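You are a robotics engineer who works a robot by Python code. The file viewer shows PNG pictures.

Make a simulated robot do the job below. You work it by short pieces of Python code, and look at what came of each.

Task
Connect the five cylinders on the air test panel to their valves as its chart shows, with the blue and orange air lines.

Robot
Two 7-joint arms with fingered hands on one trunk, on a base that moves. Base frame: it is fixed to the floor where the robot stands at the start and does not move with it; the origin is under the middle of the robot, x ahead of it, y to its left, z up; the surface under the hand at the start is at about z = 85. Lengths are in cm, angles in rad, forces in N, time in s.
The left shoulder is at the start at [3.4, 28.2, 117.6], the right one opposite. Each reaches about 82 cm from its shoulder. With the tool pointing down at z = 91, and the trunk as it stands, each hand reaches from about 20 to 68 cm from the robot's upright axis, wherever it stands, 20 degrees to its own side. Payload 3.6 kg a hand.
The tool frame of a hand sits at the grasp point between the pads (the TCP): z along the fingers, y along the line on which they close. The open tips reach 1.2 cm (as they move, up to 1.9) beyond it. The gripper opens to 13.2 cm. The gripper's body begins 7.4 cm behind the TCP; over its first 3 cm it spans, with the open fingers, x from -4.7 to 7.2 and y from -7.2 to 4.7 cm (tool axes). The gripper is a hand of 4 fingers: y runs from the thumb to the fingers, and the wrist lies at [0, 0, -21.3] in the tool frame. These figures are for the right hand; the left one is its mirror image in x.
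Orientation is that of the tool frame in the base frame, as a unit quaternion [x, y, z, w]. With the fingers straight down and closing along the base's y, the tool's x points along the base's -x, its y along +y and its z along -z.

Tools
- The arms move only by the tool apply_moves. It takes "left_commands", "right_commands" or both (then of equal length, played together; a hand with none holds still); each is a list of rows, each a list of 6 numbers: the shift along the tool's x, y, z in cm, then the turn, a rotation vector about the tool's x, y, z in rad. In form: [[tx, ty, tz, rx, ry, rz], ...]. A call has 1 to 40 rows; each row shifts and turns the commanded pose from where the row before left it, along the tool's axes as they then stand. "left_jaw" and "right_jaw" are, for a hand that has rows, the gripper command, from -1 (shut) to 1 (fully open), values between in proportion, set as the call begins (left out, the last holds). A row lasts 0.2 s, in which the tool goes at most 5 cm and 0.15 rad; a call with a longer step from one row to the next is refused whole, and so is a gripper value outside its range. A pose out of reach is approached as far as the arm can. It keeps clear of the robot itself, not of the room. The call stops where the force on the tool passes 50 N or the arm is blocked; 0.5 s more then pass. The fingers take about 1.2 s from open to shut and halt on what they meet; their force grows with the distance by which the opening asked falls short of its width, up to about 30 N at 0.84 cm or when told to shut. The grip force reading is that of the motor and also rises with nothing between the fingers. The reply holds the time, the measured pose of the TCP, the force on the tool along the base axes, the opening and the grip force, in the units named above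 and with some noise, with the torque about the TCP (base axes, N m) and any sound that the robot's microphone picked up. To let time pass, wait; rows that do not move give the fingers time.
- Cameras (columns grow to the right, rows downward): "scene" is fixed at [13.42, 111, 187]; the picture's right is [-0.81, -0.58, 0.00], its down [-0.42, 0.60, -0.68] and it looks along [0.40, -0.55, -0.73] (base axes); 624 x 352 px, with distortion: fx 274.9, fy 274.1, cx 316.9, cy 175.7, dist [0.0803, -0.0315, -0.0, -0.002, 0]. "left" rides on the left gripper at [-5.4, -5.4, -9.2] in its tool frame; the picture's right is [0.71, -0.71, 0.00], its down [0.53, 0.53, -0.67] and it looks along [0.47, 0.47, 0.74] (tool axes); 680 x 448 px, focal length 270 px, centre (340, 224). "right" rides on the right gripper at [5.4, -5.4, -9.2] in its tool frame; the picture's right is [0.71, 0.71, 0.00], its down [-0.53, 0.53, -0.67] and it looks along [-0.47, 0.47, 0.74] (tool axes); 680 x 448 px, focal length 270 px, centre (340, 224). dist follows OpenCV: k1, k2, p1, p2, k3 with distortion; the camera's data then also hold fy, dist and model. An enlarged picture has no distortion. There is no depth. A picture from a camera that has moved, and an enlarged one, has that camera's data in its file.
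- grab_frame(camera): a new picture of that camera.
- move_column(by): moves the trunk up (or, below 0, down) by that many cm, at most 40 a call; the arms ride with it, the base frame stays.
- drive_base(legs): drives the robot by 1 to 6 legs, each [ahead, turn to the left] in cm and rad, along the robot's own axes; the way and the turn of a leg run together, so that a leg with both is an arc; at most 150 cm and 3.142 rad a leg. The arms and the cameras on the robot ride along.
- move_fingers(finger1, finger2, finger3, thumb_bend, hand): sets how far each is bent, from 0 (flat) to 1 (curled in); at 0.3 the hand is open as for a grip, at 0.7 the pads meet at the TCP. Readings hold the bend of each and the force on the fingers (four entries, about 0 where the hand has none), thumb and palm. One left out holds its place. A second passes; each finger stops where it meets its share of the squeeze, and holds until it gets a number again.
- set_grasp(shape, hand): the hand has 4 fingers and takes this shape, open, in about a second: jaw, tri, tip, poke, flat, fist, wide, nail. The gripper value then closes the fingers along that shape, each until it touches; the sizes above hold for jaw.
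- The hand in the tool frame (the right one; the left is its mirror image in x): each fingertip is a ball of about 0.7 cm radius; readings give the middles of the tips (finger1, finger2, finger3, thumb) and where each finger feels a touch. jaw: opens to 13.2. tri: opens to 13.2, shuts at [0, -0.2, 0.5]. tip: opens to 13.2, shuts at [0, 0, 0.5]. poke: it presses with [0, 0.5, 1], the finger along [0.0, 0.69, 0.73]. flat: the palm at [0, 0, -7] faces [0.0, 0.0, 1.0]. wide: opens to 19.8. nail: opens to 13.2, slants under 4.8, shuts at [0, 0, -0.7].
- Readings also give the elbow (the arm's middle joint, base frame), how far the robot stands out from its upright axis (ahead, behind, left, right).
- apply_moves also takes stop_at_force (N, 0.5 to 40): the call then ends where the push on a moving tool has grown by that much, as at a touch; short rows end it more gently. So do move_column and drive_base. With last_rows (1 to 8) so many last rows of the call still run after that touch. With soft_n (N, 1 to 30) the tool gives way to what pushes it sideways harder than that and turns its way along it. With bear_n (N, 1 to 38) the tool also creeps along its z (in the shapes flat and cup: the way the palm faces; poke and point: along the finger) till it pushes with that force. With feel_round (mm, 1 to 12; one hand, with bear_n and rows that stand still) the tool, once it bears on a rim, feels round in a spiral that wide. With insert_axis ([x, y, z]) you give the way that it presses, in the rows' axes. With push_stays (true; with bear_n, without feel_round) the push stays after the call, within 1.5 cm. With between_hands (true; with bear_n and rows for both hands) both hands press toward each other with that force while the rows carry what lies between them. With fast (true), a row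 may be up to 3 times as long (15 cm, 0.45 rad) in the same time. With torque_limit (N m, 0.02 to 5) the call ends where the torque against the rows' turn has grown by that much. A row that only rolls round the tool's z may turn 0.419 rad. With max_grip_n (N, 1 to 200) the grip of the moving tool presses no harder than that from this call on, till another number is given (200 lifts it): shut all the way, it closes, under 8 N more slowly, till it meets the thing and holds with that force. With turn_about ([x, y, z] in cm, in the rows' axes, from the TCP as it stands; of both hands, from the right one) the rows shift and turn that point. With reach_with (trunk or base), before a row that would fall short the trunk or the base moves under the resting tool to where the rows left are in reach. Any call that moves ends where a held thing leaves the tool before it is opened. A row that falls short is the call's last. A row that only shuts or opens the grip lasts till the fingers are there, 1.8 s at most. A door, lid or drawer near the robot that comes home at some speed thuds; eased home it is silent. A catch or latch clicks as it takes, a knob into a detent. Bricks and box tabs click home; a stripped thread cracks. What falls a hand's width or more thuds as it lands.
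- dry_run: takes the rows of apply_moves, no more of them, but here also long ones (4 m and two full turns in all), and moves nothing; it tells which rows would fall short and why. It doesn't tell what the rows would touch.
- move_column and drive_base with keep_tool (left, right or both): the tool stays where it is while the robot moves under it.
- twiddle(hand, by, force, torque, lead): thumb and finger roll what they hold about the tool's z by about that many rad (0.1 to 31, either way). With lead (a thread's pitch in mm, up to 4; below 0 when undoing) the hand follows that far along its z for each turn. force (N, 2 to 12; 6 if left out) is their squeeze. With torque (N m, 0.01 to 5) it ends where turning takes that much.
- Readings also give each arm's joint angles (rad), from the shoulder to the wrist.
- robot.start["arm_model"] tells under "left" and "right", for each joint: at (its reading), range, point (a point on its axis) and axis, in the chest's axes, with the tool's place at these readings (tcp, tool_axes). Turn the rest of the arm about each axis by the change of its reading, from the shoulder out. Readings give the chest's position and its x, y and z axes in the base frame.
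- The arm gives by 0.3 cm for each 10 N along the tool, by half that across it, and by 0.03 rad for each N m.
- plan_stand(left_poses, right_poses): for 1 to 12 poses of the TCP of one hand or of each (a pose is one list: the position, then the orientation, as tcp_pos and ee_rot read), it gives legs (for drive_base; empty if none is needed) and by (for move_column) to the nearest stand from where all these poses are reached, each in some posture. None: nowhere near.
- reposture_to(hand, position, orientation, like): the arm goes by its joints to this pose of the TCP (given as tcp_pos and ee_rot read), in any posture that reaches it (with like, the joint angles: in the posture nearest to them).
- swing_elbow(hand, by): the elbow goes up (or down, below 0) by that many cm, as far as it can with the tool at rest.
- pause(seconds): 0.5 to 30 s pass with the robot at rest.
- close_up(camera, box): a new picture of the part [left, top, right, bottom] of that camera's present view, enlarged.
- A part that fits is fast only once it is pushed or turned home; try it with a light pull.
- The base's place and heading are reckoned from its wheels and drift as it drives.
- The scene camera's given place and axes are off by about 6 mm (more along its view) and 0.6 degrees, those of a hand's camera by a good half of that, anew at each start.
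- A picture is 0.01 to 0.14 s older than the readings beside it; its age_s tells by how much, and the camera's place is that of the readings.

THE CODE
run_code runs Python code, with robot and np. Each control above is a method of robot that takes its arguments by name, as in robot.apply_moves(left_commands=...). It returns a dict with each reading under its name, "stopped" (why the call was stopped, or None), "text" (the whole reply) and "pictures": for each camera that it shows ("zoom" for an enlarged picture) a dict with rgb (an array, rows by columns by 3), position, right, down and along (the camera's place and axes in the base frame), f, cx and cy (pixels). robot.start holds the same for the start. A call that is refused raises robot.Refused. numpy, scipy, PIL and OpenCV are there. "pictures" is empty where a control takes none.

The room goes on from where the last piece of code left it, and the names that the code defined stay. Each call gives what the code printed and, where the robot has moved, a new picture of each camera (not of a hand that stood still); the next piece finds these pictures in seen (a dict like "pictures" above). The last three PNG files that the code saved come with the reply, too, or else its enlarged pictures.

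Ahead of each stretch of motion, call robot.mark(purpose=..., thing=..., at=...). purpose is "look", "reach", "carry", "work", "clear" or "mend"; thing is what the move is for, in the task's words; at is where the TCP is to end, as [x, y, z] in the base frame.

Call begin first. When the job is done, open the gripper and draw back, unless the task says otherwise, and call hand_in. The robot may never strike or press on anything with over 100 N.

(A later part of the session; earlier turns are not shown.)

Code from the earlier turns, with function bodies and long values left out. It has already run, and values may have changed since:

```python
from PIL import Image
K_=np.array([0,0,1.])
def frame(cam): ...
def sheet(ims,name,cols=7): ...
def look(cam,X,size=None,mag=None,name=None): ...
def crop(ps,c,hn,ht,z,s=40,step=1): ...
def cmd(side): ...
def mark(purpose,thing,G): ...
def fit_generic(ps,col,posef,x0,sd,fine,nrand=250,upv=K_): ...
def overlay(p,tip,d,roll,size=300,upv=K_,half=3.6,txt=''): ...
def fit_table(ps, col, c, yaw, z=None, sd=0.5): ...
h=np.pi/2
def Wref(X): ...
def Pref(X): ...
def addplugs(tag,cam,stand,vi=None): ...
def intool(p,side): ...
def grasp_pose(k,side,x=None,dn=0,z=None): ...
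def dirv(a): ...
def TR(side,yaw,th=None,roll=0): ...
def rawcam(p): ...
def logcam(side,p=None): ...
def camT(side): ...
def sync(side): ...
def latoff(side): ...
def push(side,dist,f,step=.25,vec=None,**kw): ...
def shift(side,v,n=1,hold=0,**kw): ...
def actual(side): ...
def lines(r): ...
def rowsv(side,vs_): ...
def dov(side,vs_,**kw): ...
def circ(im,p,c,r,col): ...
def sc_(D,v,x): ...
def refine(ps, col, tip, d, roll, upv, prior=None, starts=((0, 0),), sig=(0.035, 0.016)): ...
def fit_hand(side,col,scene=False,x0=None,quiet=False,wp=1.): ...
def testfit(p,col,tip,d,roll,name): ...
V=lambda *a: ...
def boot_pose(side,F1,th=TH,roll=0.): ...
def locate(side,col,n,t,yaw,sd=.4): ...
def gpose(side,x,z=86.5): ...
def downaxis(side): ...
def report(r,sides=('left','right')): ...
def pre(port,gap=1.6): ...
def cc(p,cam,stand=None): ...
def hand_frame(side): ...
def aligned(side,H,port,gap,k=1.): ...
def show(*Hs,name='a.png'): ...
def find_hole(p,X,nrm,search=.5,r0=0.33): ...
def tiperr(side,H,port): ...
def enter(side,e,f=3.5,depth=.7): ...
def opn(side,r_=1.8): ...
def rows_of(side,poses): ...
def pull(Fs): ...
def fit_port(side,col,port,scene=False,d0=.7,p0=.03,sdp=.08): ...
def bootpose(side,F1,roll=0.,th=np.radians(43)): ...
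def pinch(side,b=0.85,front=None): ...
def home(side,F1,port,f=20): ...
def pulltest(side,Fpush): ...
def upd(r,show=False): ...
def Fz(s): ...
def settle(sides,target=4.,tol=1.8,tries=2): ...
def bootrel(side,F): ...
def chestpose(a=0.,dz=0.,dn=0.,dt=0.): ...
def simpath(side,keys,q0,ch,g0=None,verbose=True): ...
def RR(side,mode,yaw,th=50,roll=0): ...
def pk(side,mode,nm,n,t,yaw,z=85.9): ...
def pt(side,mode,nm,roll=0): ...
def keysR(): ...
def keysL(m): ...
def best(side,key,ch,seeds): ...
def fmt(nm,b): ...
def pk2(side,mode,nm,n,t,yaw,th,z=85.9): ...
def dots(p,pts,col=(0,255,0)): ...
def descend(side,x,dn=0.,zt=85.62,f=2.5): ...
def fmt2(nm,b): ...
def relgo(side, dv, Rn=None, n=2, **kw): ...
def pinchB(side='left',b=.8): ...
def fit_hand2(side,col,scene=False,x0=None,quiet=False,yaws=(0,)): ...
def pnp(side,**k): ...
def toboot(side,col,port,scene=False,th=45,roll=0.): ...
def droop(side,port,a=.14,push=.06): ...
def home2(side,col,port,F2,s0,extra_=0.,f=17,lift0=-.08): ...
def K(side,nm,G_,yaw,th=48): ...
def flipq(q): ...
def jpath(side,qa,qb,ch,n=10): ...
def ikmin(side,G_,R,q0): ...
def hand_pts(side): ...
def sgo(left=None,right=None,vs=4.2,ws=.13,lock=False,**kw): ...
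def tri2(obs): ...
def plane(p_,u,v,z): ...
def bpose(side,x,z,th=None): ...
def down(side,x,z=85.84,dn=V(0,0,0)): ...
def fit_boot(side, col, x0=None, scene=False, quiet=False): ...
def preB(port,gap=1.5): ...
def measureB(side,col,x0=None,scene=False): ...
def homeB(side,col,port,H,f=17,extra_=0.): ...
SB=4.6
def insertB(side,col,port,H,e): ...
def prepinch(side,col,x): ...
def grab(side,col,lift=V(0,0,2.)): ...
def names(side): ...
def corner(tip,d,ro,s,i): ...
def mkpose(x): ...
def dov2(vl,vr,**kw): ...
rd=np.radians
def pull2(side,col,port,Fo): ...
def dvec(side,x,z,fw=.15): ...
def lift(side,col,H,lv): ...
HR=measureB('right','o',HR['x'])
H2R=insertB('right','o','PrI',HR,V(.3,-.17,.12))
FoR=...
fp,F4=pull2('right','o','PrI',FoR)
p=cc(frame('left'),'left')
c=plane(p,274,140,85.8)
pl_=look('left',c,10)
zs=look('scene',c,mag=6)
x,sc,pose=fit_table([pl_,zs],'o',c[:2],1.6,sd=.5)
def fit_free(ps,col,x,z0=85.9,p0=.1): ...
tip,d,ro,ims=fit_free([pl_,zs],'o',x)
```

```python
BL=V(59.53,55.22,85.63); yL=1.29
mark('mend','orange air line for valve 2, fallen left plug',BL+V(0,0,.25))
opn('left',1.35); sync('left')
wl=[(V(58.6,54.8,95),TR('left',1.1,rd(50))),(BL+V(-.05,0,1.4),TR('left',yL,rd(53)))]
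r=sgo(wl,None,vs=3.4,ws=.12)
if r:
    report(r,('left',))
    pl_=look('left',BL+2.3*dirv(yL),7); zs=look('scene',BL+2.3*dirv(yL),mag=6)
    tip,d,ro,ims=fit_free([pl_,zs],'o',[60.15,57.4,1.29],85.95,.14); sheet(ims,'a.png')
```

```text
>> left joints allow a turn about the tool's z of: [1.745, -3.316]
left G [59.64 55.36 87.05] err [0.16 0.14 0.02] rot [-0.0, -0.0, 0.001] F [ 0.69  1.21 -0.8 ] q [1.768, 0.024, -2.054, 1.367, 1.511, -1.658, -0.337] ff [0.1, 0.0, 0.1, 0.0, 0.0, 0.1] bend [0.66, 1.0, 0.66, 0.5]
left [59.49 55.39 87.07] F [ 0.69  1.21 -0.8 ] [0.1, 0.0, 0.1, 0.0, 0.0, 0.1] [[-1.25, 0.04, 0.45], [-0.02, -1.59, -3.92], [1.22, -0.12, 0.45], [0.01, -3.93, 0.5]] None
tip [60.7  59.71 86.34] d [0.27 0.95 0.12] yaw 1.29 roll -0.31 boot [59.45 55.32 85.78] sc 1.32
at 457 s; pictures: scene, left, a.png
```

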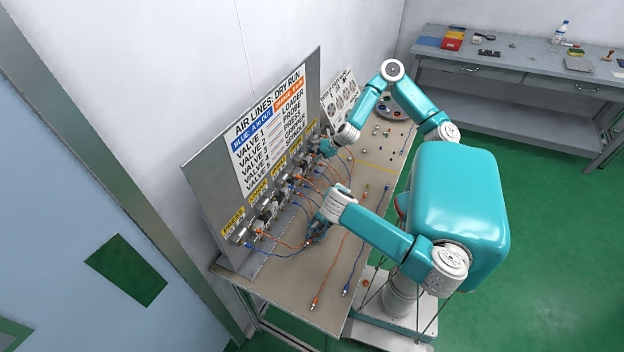

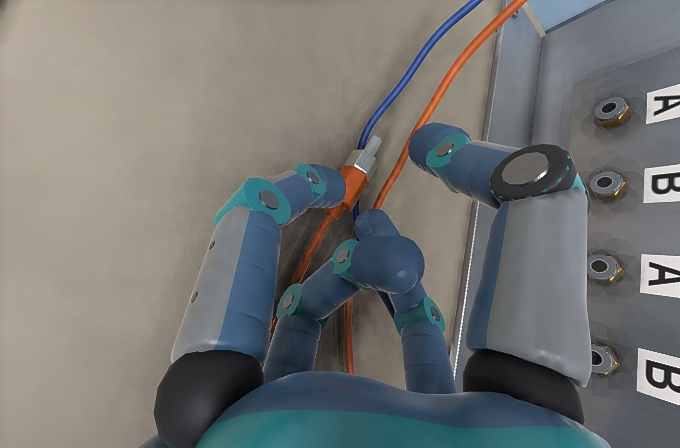

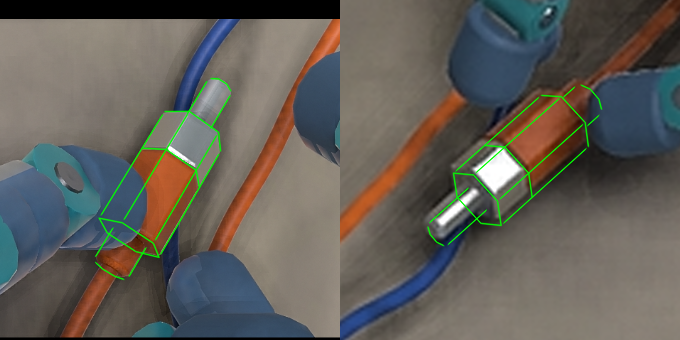

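```python
r,F,mv=dov('left',[V(-.03,-.12,-.5),V(0,0,-.35),V(0,0,-.27),V(0,0,0),V(0,0,0)]); print(actual('left')[0],r.get('left_touch'))
pl_=look('left',BL+2.3*dirv(yL),7); zs=look('scene',BL+2.3*dirv(yL),mag=6)
tip,d,ro,ims=fit_free([pl_,zs],'o',[60.15,57.4,1.29],85.95,.12); sheet(ims,'a.png')
```

```text
left moved [ 0.11 -0.2  -1.  ] F [0.04 0.47 2.29] ff [0.0, 0.0, 0.0, 0.1, 0.0, 0.0] | 
[59.59 55.19 86.06] None
tip [60.56 59.7  86.45] d [0.25 0.96 0.13] yaw 1.32 roll -0.57 boot [59.42 55.28 85.84] sc 1.59
at 458 s; pictures: scene, left, a.png
```

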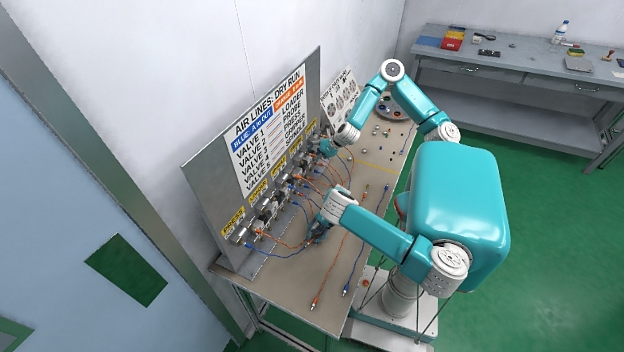

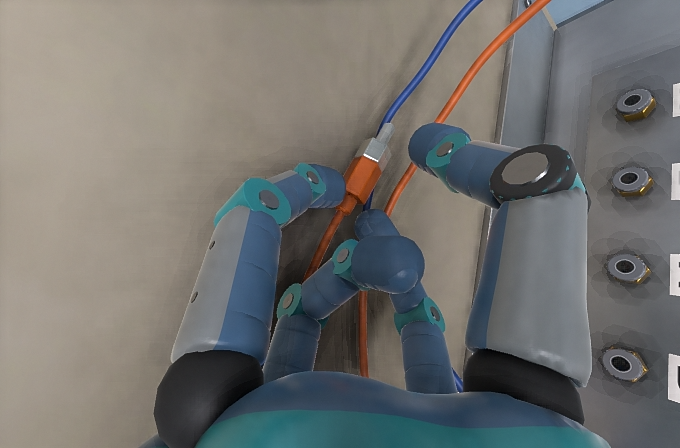

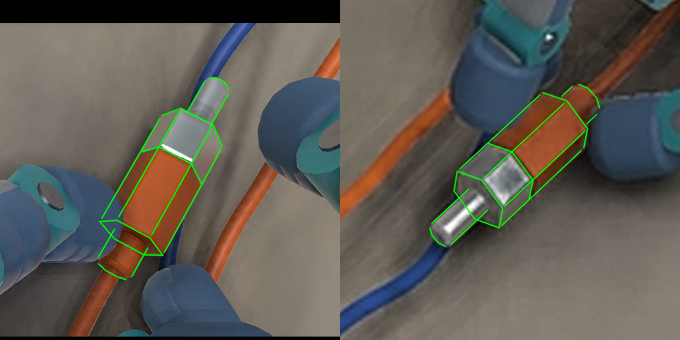

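```python
P=pinch('left',.735); HL=fit_boot('left','o',x0=[0,-.25,.05,-.5,0],scene=True); show(HL)
```

```text
left pinch tips [[-0.82, -0.07, 0.58], [0.81, 0.03, 0.59]] ff [6.8, 0.0, 7.2, 0.0, 0.0, 0.1] touch [[-0.42, 0.09, 0.85], [0.46, 0.03, 0.89]] F [ 1.21 -0.69  2.7 ] 
left boot grip [0.122, -0.195, 0.096, -0.361, -0.002, -0.049] lat exp -0.01 sc 1.40 tip(f,l,u) [ 4.7  -0.06  0.25] tip [60.8  59.56 86.57] d [0.27 0.94 0.18]
at 459 s; pictures: scene, a.png
```

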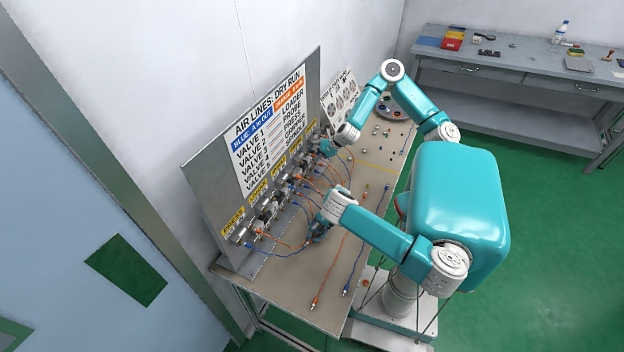

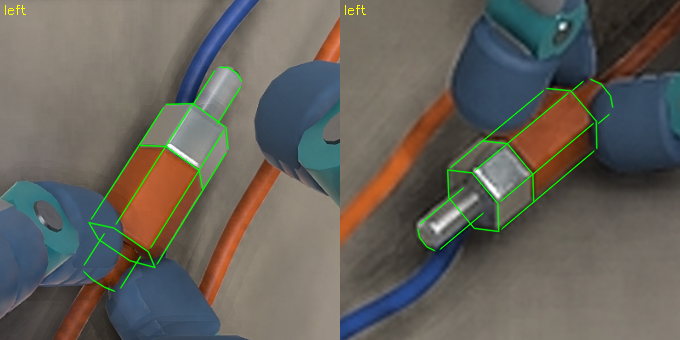

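```python
opn('left',1.4); sync('left')
r,F,mv=dov('left',[.3*dirv(1.3)+V(0,0,-.06),V(0,0,0)])
pl_=look('left',BL+2.3*dirv(yL),7); zs=look('scene',BL+2.3*dirv(yL),mag=6)
tip,d,ro,ims=fit_free([pl_,zs],'o',[60.15,57.4,1.29],86.05,.13); sheet(ims,'a.png')
g=actual('left')[0]; e=tip-SB*d-g; print(g,'fwd %.2f left %.2f up %.2f'%(e@dirv(1.3),e@dirv(1.3+h),e[2]))
```

```text
left moved [-0.07  0.22  0.1 ] F [-0.67 -1.11  1.2 ] ff [0.1, 0.0, 0.1, 0.0, 0.0, 0.0] | 
tip [61.08 59.8  86.11] d [0.31 0.95 0.08] yaw 1.26 roll -0.05 boot [59.67 55.44 85.73] sc 1.51
[59.47 55.39 85.96] fwd 0.10 left -0.18 up -0.23
at 461 s; pictures: scene, a.png
```

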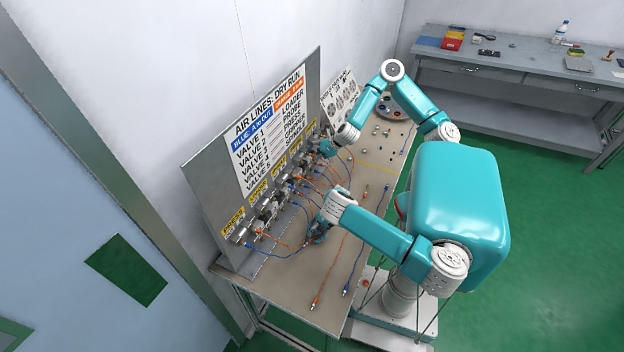

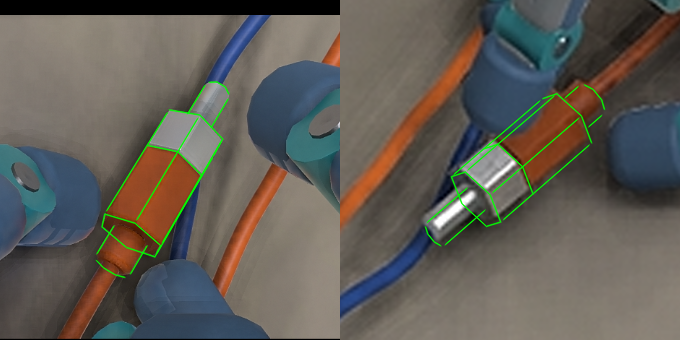

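```python
r,F,mv=dov('left',[.17*dirv(1.28)-.16*dirv(1.28+h),V(0,0,0)])
P=pinch('left',.735); HL=fit_boot('left','o',x0=[0,-.25,.05,0,0],scene=True); show(HL)
```

```text
left moved [ 0.4   0.19 -0.07] F [-0.53 -2.15  2.6 ] ff [0.8, 0.0, 0.1, 0.0, 0.0, 0.0] | 
left pinch tips [[-1.11, 0.01, 0.62], [0.54, -0.02, 0.44]] ff [9.6, 0.0, 6.9, 0.0, 0.0, 0.1] touch [[-0.75, 0.05, 0.88], [0.27, -0.21, 0.87]] F [ 0.4  -1.37  2.8 ] 
left boot grip [0.035, 0.054, 0.058, -0.236, -0.014, 0.24] lat exp 0.26 sc 1.57 tip(f,l,u) [4.63 0.18 0.32] tip [60.93 60.03 86.49] d [0.29 0.95 0.14]
at 463 s; pictures: scene, a.png
```

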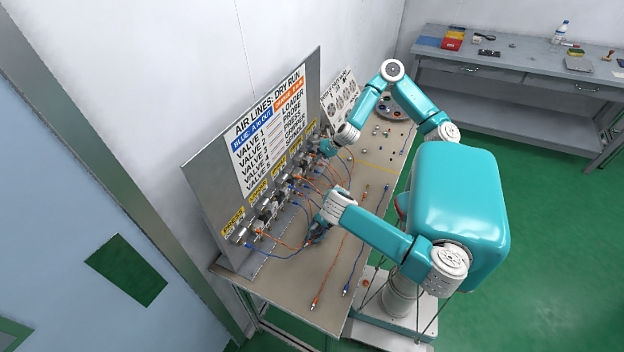

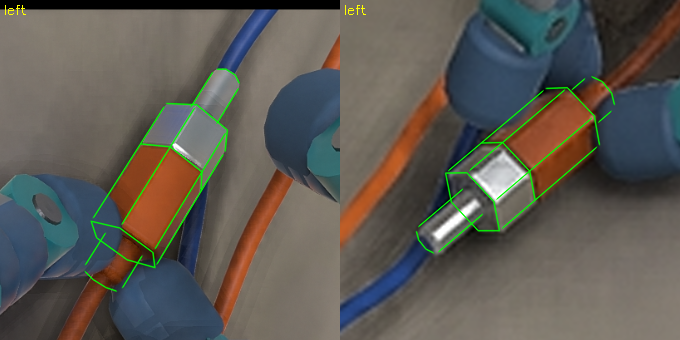

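```python
mark('carry','orange air line for valve 2, left plug',cmd('left')[0]+V(-.2,-.4,2))
HL=lift('left','o',HL,V(-.2,-.4,2.)); print(HL['ok']); HLs=fit_boot('left','o',x0=HL['x'],scene=True); show(HL,HLs)
```

```text
left moved [-0.23 -0.36  1.67] F [-0.75 -0.29 -0.5 ] ff [0.1, 0.0, 0.1, 0.1, 0.1, 0.1] | stopped in row 4 (left hand): the held thing left the tool; the commanded pose is now the measured one
False
left boot grip [0.478, 0.026, 0.348, -0.055, 0.104, -0.007] lat exp 0.04 sc 0.81 tip(f,l,u) [4.78 0.53 1.6 ] tip [60.48 59.82 89.58] d [0.15 0.9  0.42]
at 464 s; pictures: scene, left, a.png
```

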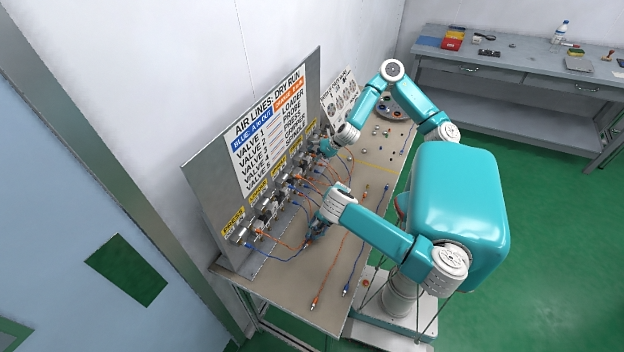

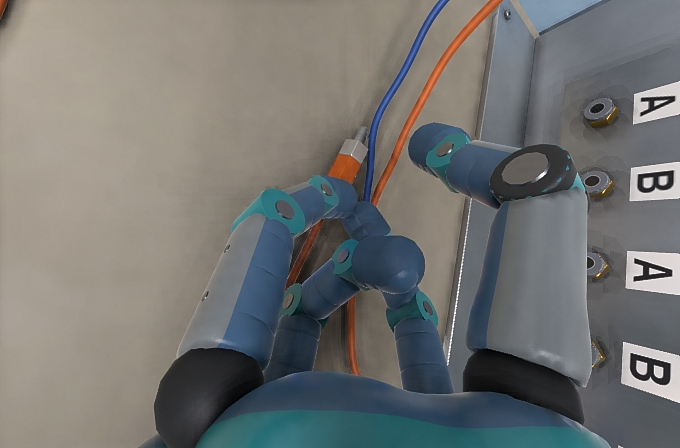

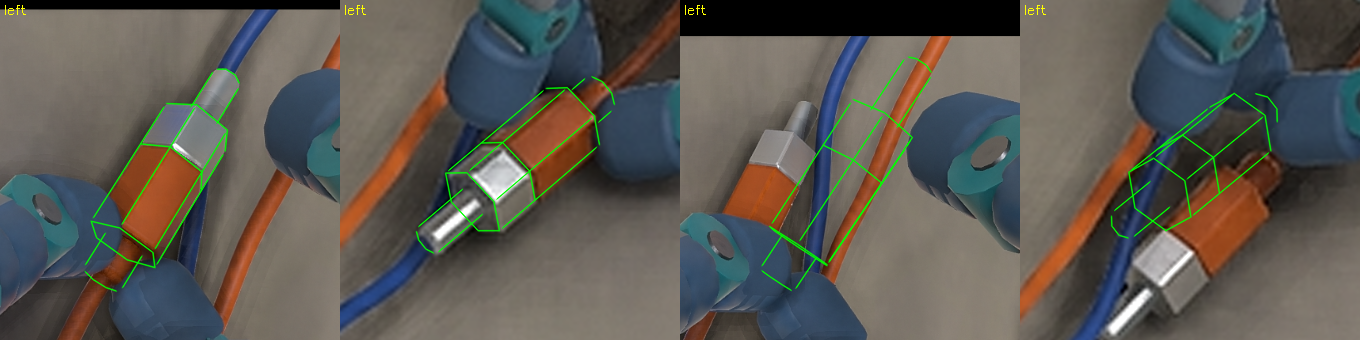

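```python
mark('mend','orange air line for valve 2, fallen left plug',V(59,55.3,85.9))
opn('left',1.45); sync('left')
c=V(59.3,57.7,85.7); pl_=look('left',c,8); zs=look('scene',c,mag=6)
tip,d,ro,ims=fit_free([pl_,zs],'o',[59.3,57.7,1.35],85.7,0.); 
xL,sc,i1=locate('left','o',*(tip-2.27*d)[:2],np.arctan2(d[1],d[0]),sd=.2); sheet(ims+[i1],'a.png')
Image.fromarray(crop([look('left',c,14)],c[:2],5,7,85.25,s=55,step=1)).save('c.png'); print(actual('left')[0])
```

```text
tip [60.76 60.31 85.84] d [0.25 0.97 0.02] yaw 1.32 roll -1.02 boot [59.63 55.85 85.76] sc 1.46
left plug [60.28 58.18  1.32] sc 0.90
[59.7  55.21 87.58]
at 465 s; pictures: scene, a.png, c.png
```

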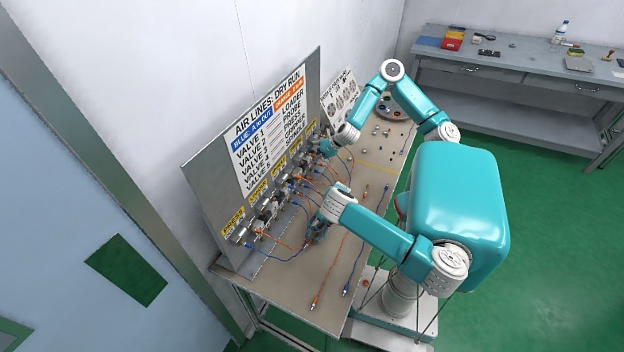

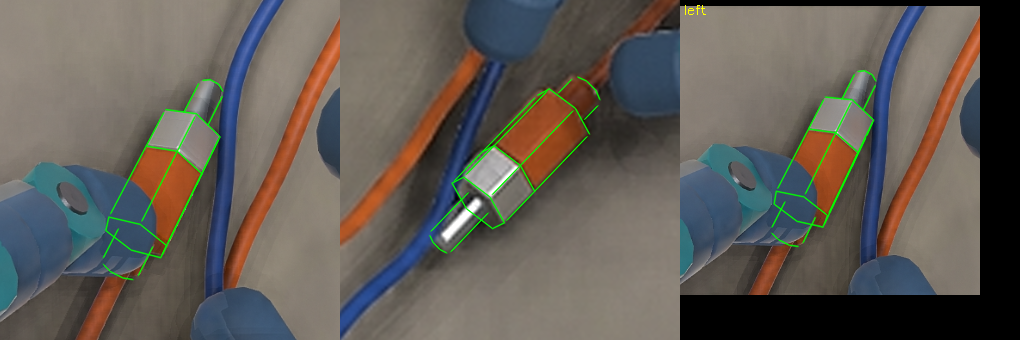

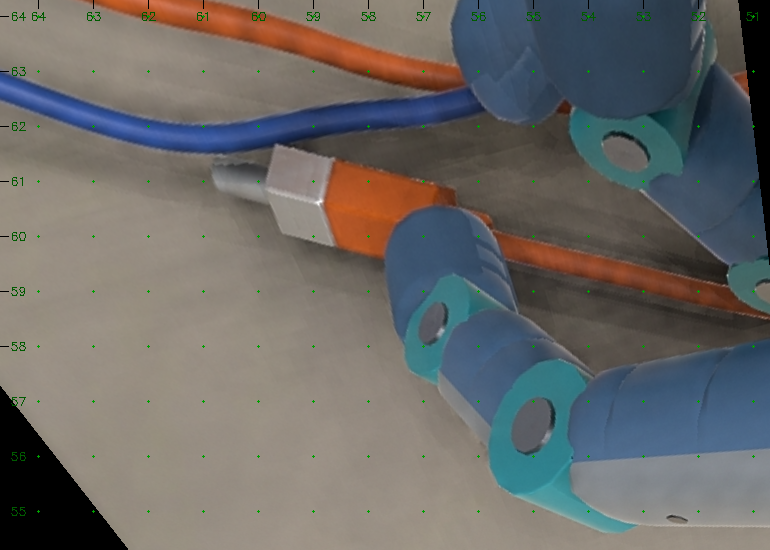

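```python
G,R=bpose('left',xL,85.93); G=G+.05*dirv(xL[2])
r=sgo([(G+V(0,0,.9),R),(G,R)],None,vs=.7,ws=.04,hold=2)
xL,i1=prepinch('left','o',xL); Image.fromarray(i1).save('a.png')
```

```text
>> left joints allow a turn about the tool's z of: [2.618, -3.316]
left G [59.75 55.87 85.99] err [ 0.03 -0.1   0.06] rot [-0.001, -0.001, -0.0] F [0.39 0.55 0.7 ] q [1.738, 0.089, -2.025, 1.388, 1.501, -1.609, -0.339] ff [0.0, 0.0, 0.0, 0.1, 0.0, 0.0] bend [0.65, 1.0, 0.65, 0.5]
left plug [60.16 58.16  1.34] sc 1.04 boot-G: fwd -0.10 left 0.07 z 86.01 [0.0, 0.0, 0.0, 0.1, 0.0, 0.0]
at 467 s; pictures: scene, left, a.png
```

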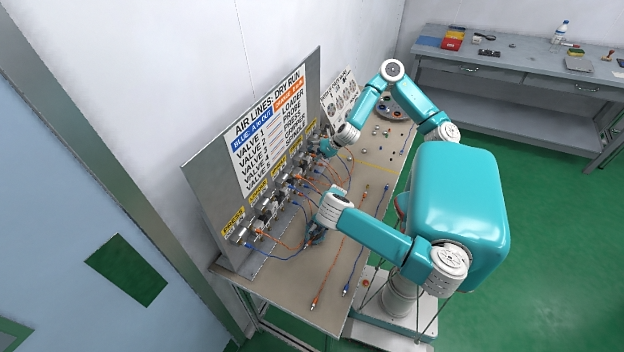

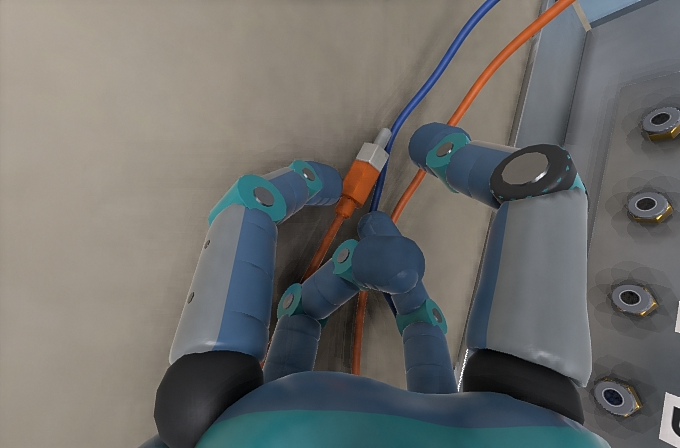

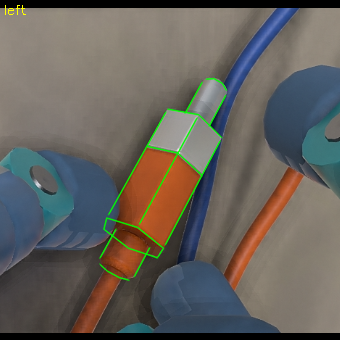

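```python
P=pinch('left',.735); HL=fit_boot('left','o',x0=[0,-.25,.05,0,0],scene=True); show(HL)
```

```text
left pinch tips [[-0.77, -0.07, 0.59], [0.78, 0.02, 0.6]] ff [7.6, 0.1, 7.1, 0.1, 0.0, 0.1] touch [[-0.63, -0.06, 1.15], [0.54, -0.07, 1.1]] F [-0.93 -0.77  2.6 ] 
left boot grip [-0.026, -0.167, 0.016, -0.028, 0.01, -0.064] lat exp 0.02 sc 1.73 tip(f,l,u) [ 4.57 -0.02 -0.1 ] tip [60.87 60.4  85.83] d [0.24 0.97 0.02]
at 468 s; pictures: scene, a.png
```

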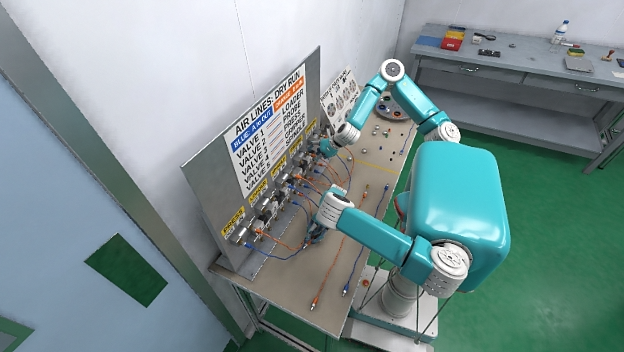

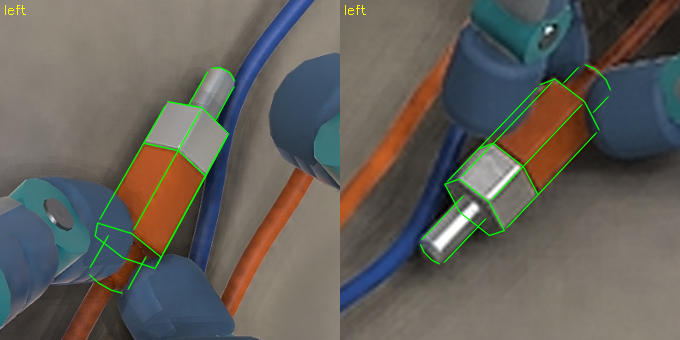

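```python
mark('carry','orange air line for valve 2, left plug',cmd('left')[0]+V(0,-.4,2))
HL=lift('left','o',HL,V(0,-.4,2.)); print(HL['ok']); show(HL)
```

```text
left moved [ 0.07 -0.34  1.95] F [-0.05  0.31 -0.1 ] ff [6.2, 0.1, 6.2, 0.1, 0.1, 0.0] | 
left pinch tips [[-0.89, -0.01, 0.61], [0.84, 0.0, 0.54]] ff [6.4, 0.1, 6.1, 0.1, 0.0, 0.1] touch [[-0.6, -0.13, 1.11], [0.71, -0.11, 1.13]] F [ 0.82  0.08 -0.4 ] 
left boot grip [0.054, -0.468, 0.062, -0.012, -0.002, -0.018] lat exp -0.01 sc 0.81 tip(f,l,u) [ 4.65 -0.03 -0.18] tip [61.   60.05 87.9 ] d [0.25 0.97 0.06]
True
at 470 s; pictures: scene, left, a.png
```

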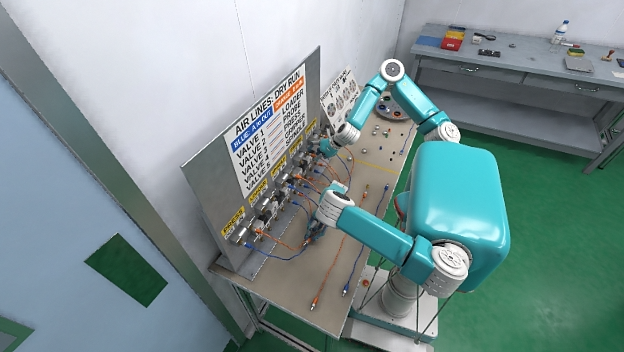

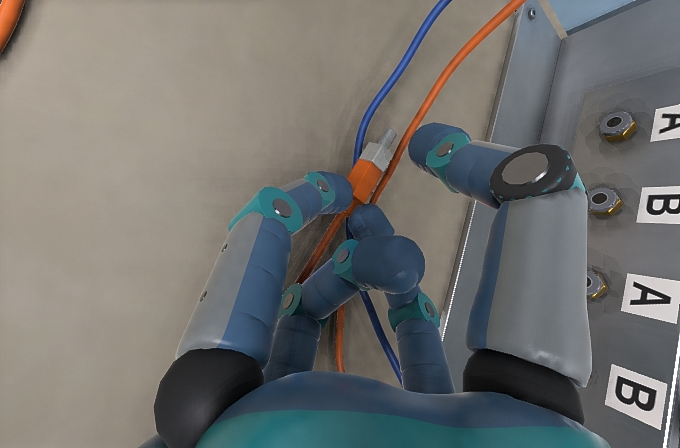

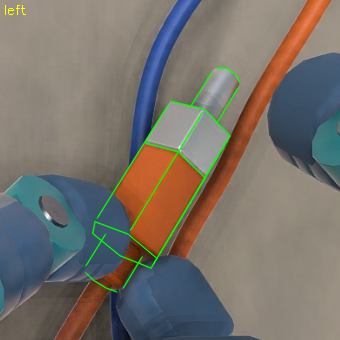

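```python
wl=[(V(59.8,55,91.5),TR('left',1.05,rd(47))),(V(62.5,53.3,93),TR('left',.35,rd(44),-.12)),(preB('2B'),TR('left',0,rd(42),-.2))]
mark('carry','orange air line plug to valve 2 B',preB('2B'))
r=sgo(wl,None,vs=2.6,ws=.11)
if r and not r['stopped']:
    HL=measureB('left','o',HL['x']); show(HL)
```

```text
>> left joints allow a turn about the tool's z of: [1.222, -5.411] | stopped in row 11 (left hand): the held thing left the tool; the commanded pose is now the measured one
STOPPED stopped in row 11 (left hand): the held thing left the tool; the commanded pose is now the measured one
left G [63.03 53.   92.62] err [ 0.    0.02 -0.04] rot [-0.002, -0.0, 0.001] F [-0.57 -0.42 -0.7 ] q [1.96, 0.457, -2.086, 2.04, 0.806, -1.138, -0.606] ff [0.1, 0.0, 0.0, 0.1, 0.1, 0.0] bend [0.71, 1.0, 0.72, 0.5]
at 473 s; pictures: scene, left
```

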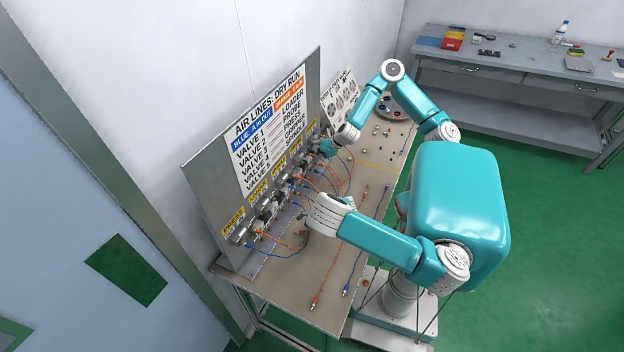

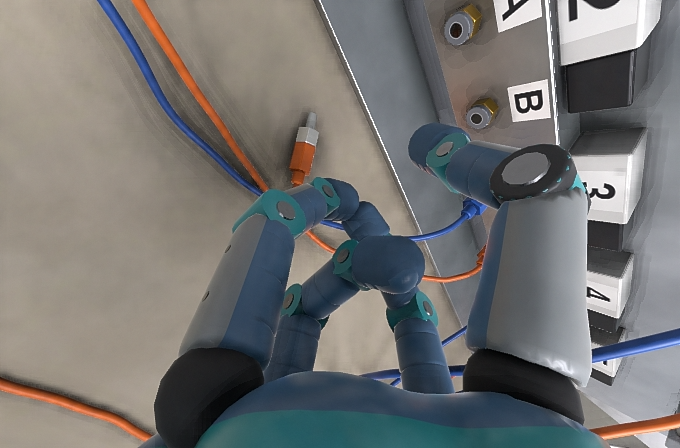

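```python
print(lines(r))
p=cc(frame('left'),'left'); c=plane(p,306,146,85.8); c2=plane(p,312,115,85.7); c3=plane(p,297,182,85.7); yw=np.arctan2(*(c2-c3)[[1,0]]); print(c,yw)
mark('mend','orange air line for valve 2, fallen left plug',c3+V(0,0,.2))
opn('left',1.45); sync('left')
pl_=look('left',c,8); zs=look('scene',c,mag=6)
tip,d,ro,ims=fit_free([pl_,zs],'o',[c[0],c[1],yw],85.7,0.); sheet(ims,'a.png')
Image.fromarray(zs['rgb']).resize((1248,704)).save('b.png')
Image.fromarray(crop([look('left',c,22)],c[:2]+V(-2,-2,0)[:2],8,9,85.25,s=45,step=1)).save('c.png'); print(actual('left')[0])
```

```text
stopped in row 11 (left hand): the held thing left the tool; the commanded pose is now the measured one
[66.04 54.75 85.8 ] 0.6922481935751907
tip [67.77 56.03 85.87] d [ 0.82  0.55 -0.16] yaw 0.59 roll 0.11 boot [64.   53.5  86.59] sc 1.50
[63.11 53.04 92.72]
at 474 s; pictures: scene, a.png, b.png, c.png
```

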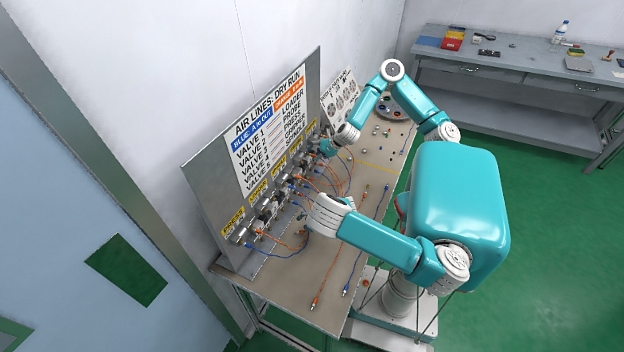

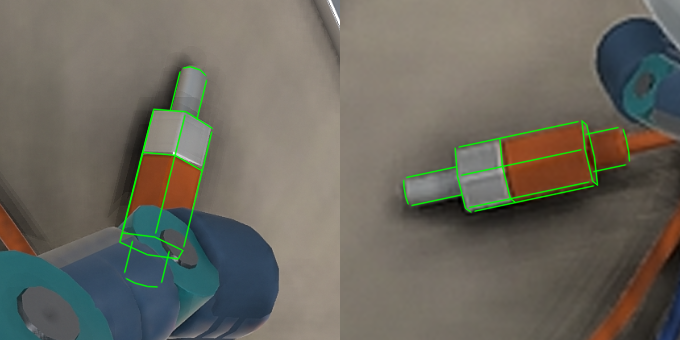

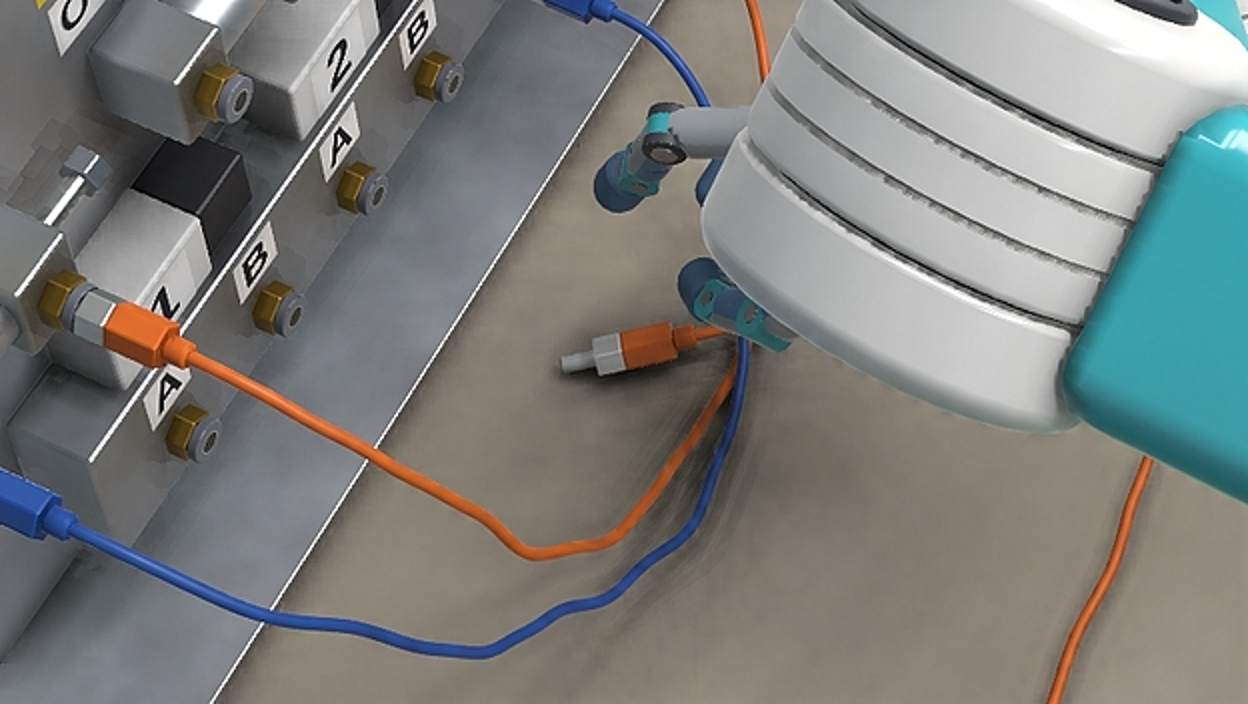

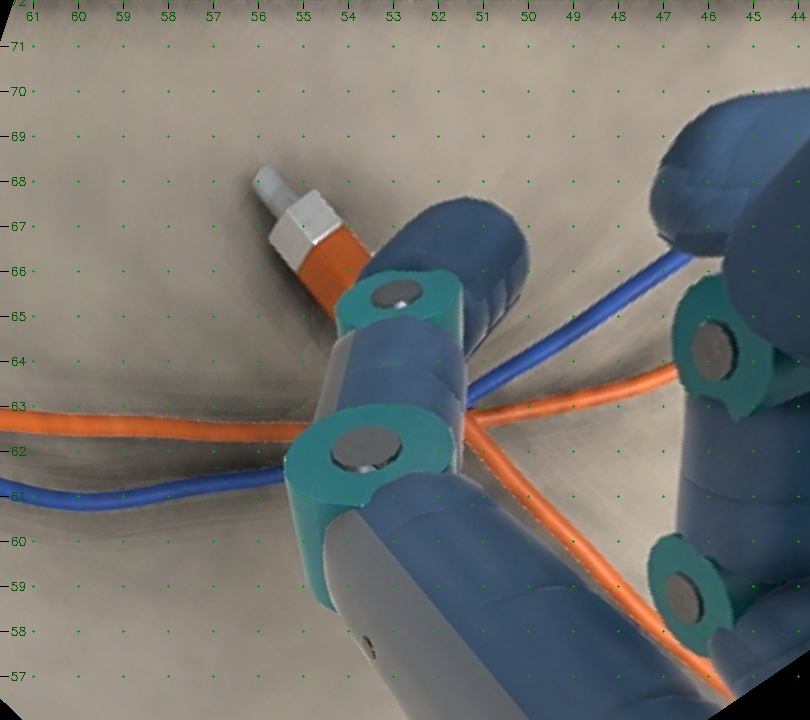

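```python
BL=V(64.0,53.5,86.59); yL=.59
r=sgo([(BL+V(0,0,1.6),TR('left',yL,rd(42)))],None,vs=2.,ws=.08)
c=BL+2.3*dirv(yL)-V(0,0,.35); pl_=look('left',c,7); zs=look('scene',c,mag=6)
tip,d,ro,ims=fit_free([pl_,zs],'o',[c[0],c[1],yL],c[2],-.16); sheet(ims,'a.png'); print(actual('left')[0])
```

```text
>> left joints allow a turn about the tool's z of: [1.396, -5.061]
left G [63.89 53.48 88.16] err [-0.11 -0.02 -0.03] rot [-0.002, 0.002, 0.002] F [ 0.07 -0.21  0.1 ] q [1.868, 0.271, -2.063, 1.749, 1.108, -1.255, -0.653] ff [0.0, 0.0, 0.0, 0.0, 0.2, 0.0] bend [0.65, 1.0, 0.65, 0.5]
tip [67.81 55.99 85.7 ] d [ 0.81  0.57 -0.13] yaw 0.62 roll 0.01 boot [64.1  53.36 86.32] sc 1.62
[63.93 53.45 88.2 ]
at 475 s; pictures: scene, left, a.png
```

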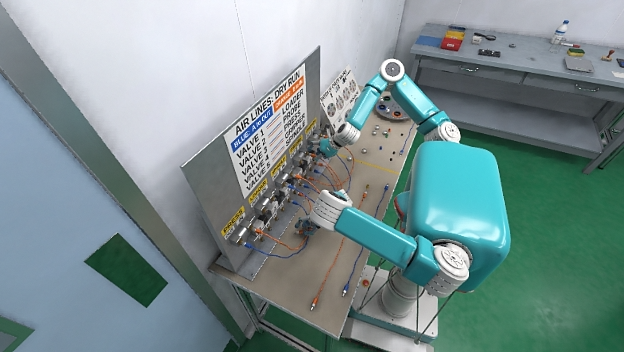

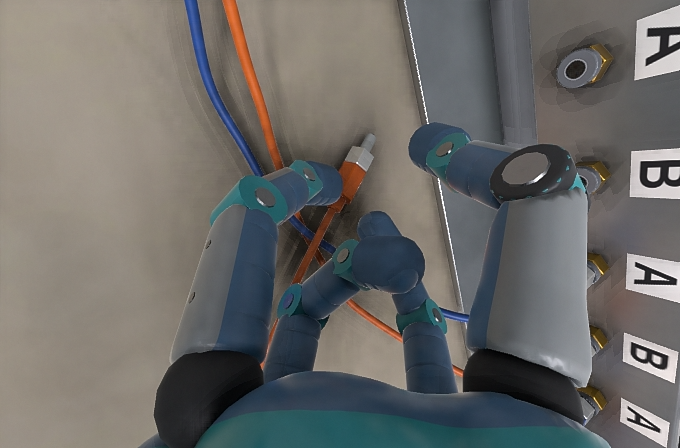

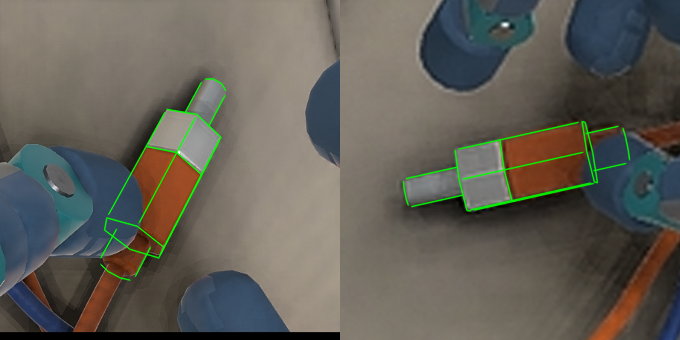

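```python
BL=V(64.09,53.39,86.36); e=BL+.1*dirv(.61)-V(0,0,.08)-actual('left')[0]
r,F,mv=dov('left',[V(e[0],e[1],e[2]*.45),V(0,0,e[2]*.35),V(0,0,e[2]*.2),V(0,0,0),V(0,0,0)])
c=BL+2.3*dirv(yL)-V(0,0,.3); pl_=look('left',c,7); zs=look('scene',c,mag=6)
tip,d,ro,ims=fit_free([pl_,zs],'o',[c[0],c[1],.61],c[2],-.13); sheet(ims,'a.png')
g=actual('left')[0]; e=tip-SB*d-g; print(g,'fwd %.2f left %.2f up %.2f'%(e@dirv(.61),e@dirv(.61+h),e[2]))
```

```text
left moved [ 0.14 -0.02 -1.87] F [0.01 0.14 0.49] ff [0.0, 0.0, 0.1, 0.0, 0.0, 0.0] | 
tip [67.79 55.96 85.61] d [ 0.8   0.59 -0.08] yaw 0.63 roll 0.07 boot [64.09 53.24 86.  ] sc 1.68
[64.07 53.43 86.34] fwd -0.09 left -0.17 up -0.34
at 476 s; pictures: scene, left, a.png
```

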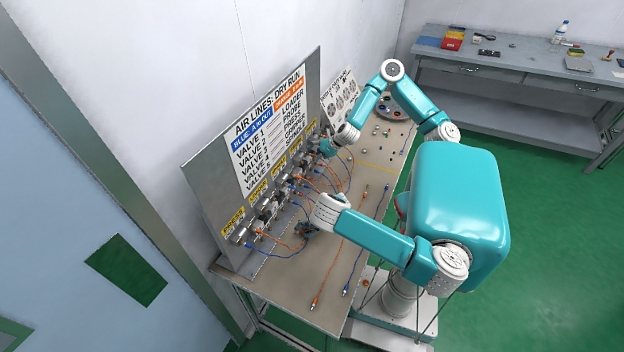

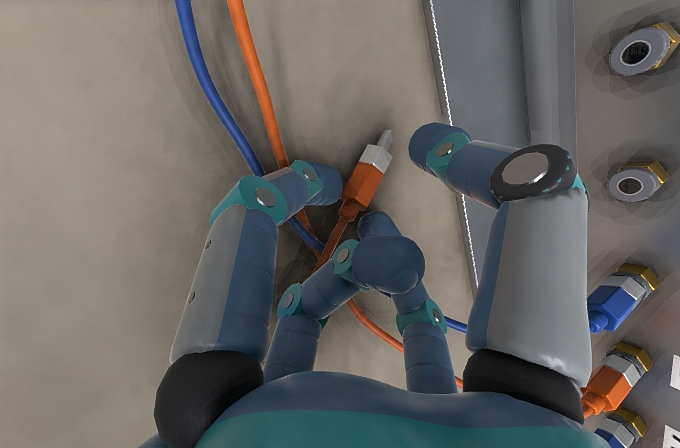

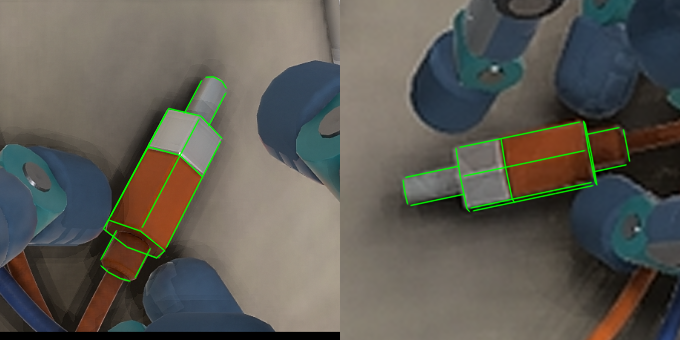

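```python
r,F,mv=dov('left',[-.15*dirv(.62+h)+V(0,0,-.2),V(0,0,-.17),V(0,0,0),V(0,0,0)])
c=V(66,54.6,85.8); pl_=look('left',c,7); zs=look('scene',c,mag=6)
tip,d,ro,ims=fit_free([pl_,zs],'o',[c[0],c[1],.62],c[2],-.06); sheet(ims,'a.png')
g=actual('left')[0]; e=tip-SB*d-g; print(g,'fwd %.2f left %.2f up %.2f'%(e@dirv(.62),e@dirv(.62+h),e[2]))
```

```text
left moved [ 0.22 -0.14 -0.4 ] F [ 0.21 -0.19  0.81] ff [0.0, 0.0, 0.0, 0.0, 0.1, 0.0] | 
tip [67.8  55.96 85.67] d [ 0.8   0.6  -0.09] yaw 0.65 roll 0.06 boot [64.14 53.2  86.08] sc 1.85
[64.3  53.29 85.94] fwd -0.18 left 0.02 up 0.14
at 477 s; pictures: scene, left, a.png
```

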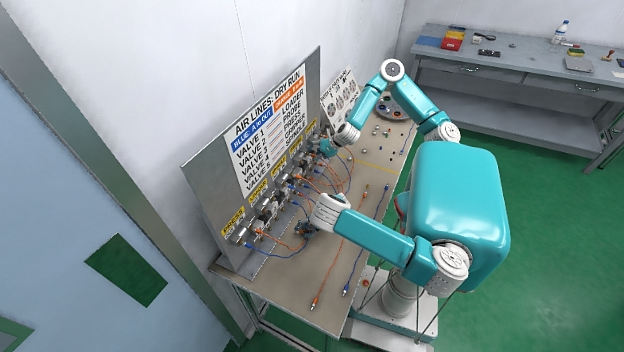

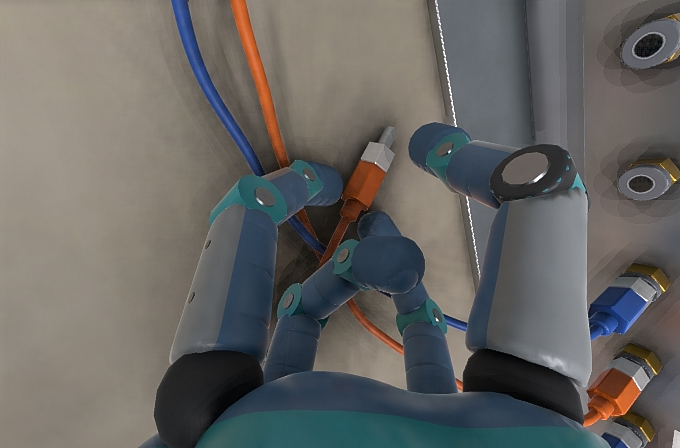

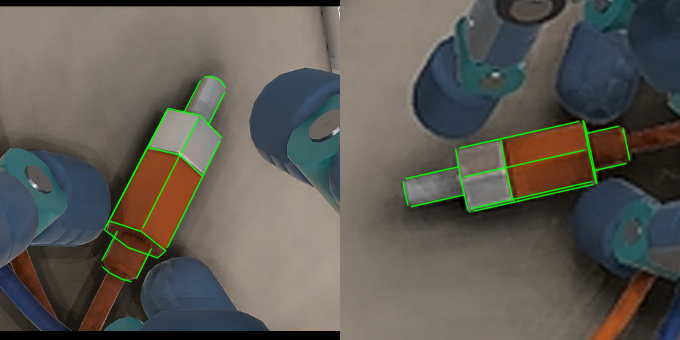

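```python
P=pinch('left',.735); HL=fit_boot('left','o',x0=[0,0,0,0,0],scene=True); ims=[HL]
if P['f']>6:
    mark('carry','orange air line for valve 2, left plug',cmd('left')[0]+V(-.2,-.2,2))
    r,F,mv=dov('left',[V(0,0,.2),V(0,0,.4),V(-.1,-.1,.7),V(-.1,-.1,.7)]); print(r.get('left_touch'),r['left_fingertips'])
    if not r['stopped']: HL=fit_boot('left','o',x0=HL['x'],scene=True); ims.append(HL)
show(*ims)
```

```text
left pinch tips [[-0.85, 0.03, 0.57], [0.83, 0.06, 0.52]] ff [7.6, 0.0, 6.8, 0.0, 0.0, 0.1] touch [[-0.46, 0.0, 0.73], [0.4, -0.02, 0.53]] F [-0.49  0.78  1.4 ] 
left boot grip [0.028, 0.099, 0.044, 0.09, -0.021, 0.03] lat exp 0.02 sc 1.59 tip(f,l,u) [ 4.62 -0.07  0.3 ] tip [68.21 55.89 85.71] d [ 0.84  0.54 -0.06]
left moved [-0.37 -0.18  1.91] F [-0.74 -0.19 -0.3 ] ff [6.5, 0.0, 6.5, 0.0, 0.0, 0.1] | 
[[-0.58, -0.03, 0.58], None, [0.36, -0.02, 0.6], None] [[-0.85, 0.03, 0.57], [-0.02, -1.59, -3.92], [0.78, -0.06, 0.57], [0.05, -4.01, 0.47]]
left boot grip [0.021, -0.206, 0.053, -0.071, 0.007, -0.024] lat exp 0.07 sc 1.21 tip(f,l,u) [4.61 0.01 0.04] tip [67.94 55.73 87.45] d [ 0.83  0.56 -0.05]
at 479 s; pictures: scene, left, a.png
```

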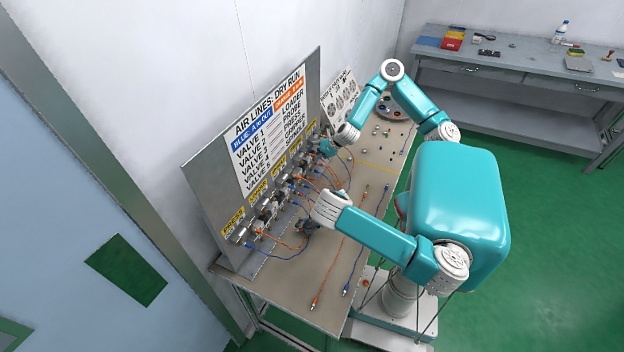

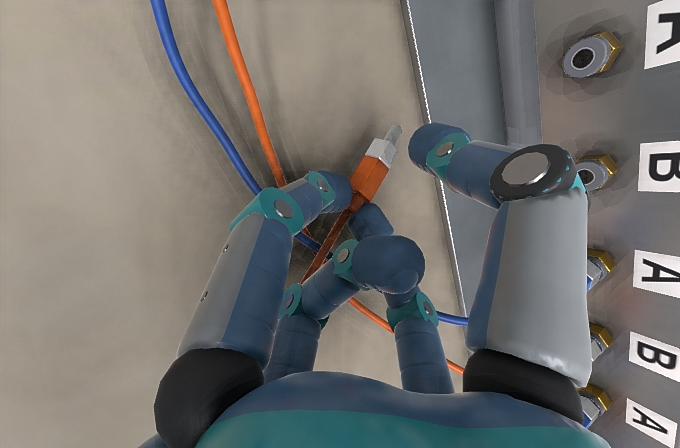

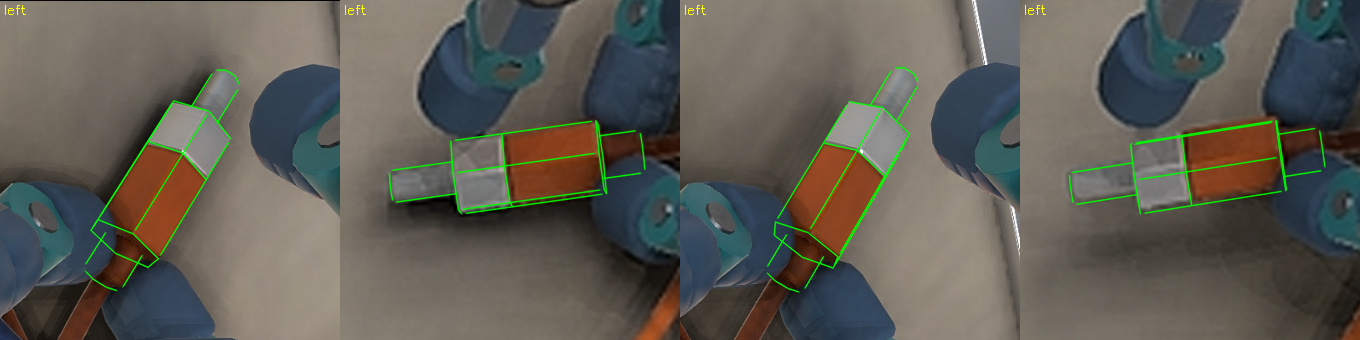

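```python
wl=[(V(64.3,52.7,91),TR('left',.4,rd(42.5))),(V(66.3,51.5,92.3),TR('left',.1,rd(43))),(preB('2B'),TR('left',0,rd(43)))]
mark('carry','orange air line plug to valve 2 B',preB('2B'))
r=sgo(wl,None,vs=2.,ws=.08)
if r and not r['stopped']:
    print(r.get('left_touch')); HL=measureB('left','o',HL['x']); show(HL)
```

```text
>> left joints allow a turn about the tool's z of: [1.047, -5.585]
left G [68.51 50.76 92.22] err [ 0.01 -0.12  0.02] rot [-0.001, 0.004, 0.001] F [0.39 0.55 0.3 ] q [1.953, 0.44, -2.128, 1.838, 0.796, -0.867, -0.997] ff [6.4, 0.0, 6.5, 0.0, 0.0, 0.0] bend [0.68, 1.0, 0.69, 0.5]
[[-0.49, 0.0, 0.54], None, [0.3, -0.04, 0.6], None]
left pnp [('2B', 0.86)] off [ 0.01 -0.04  0.03] cost 0.2
left boot grip [0.171, -0.028, 0.06, -0.027, -0.004, 0.01] lat exp 0.06 sc 0.92 tip(f,l,u) [ 4.76 -0.01  0.25] tip [73.2  50.8  92.03] d [ 1.   -0.   -0.03]
at 482 s; pictures: scene, left, a.png
```

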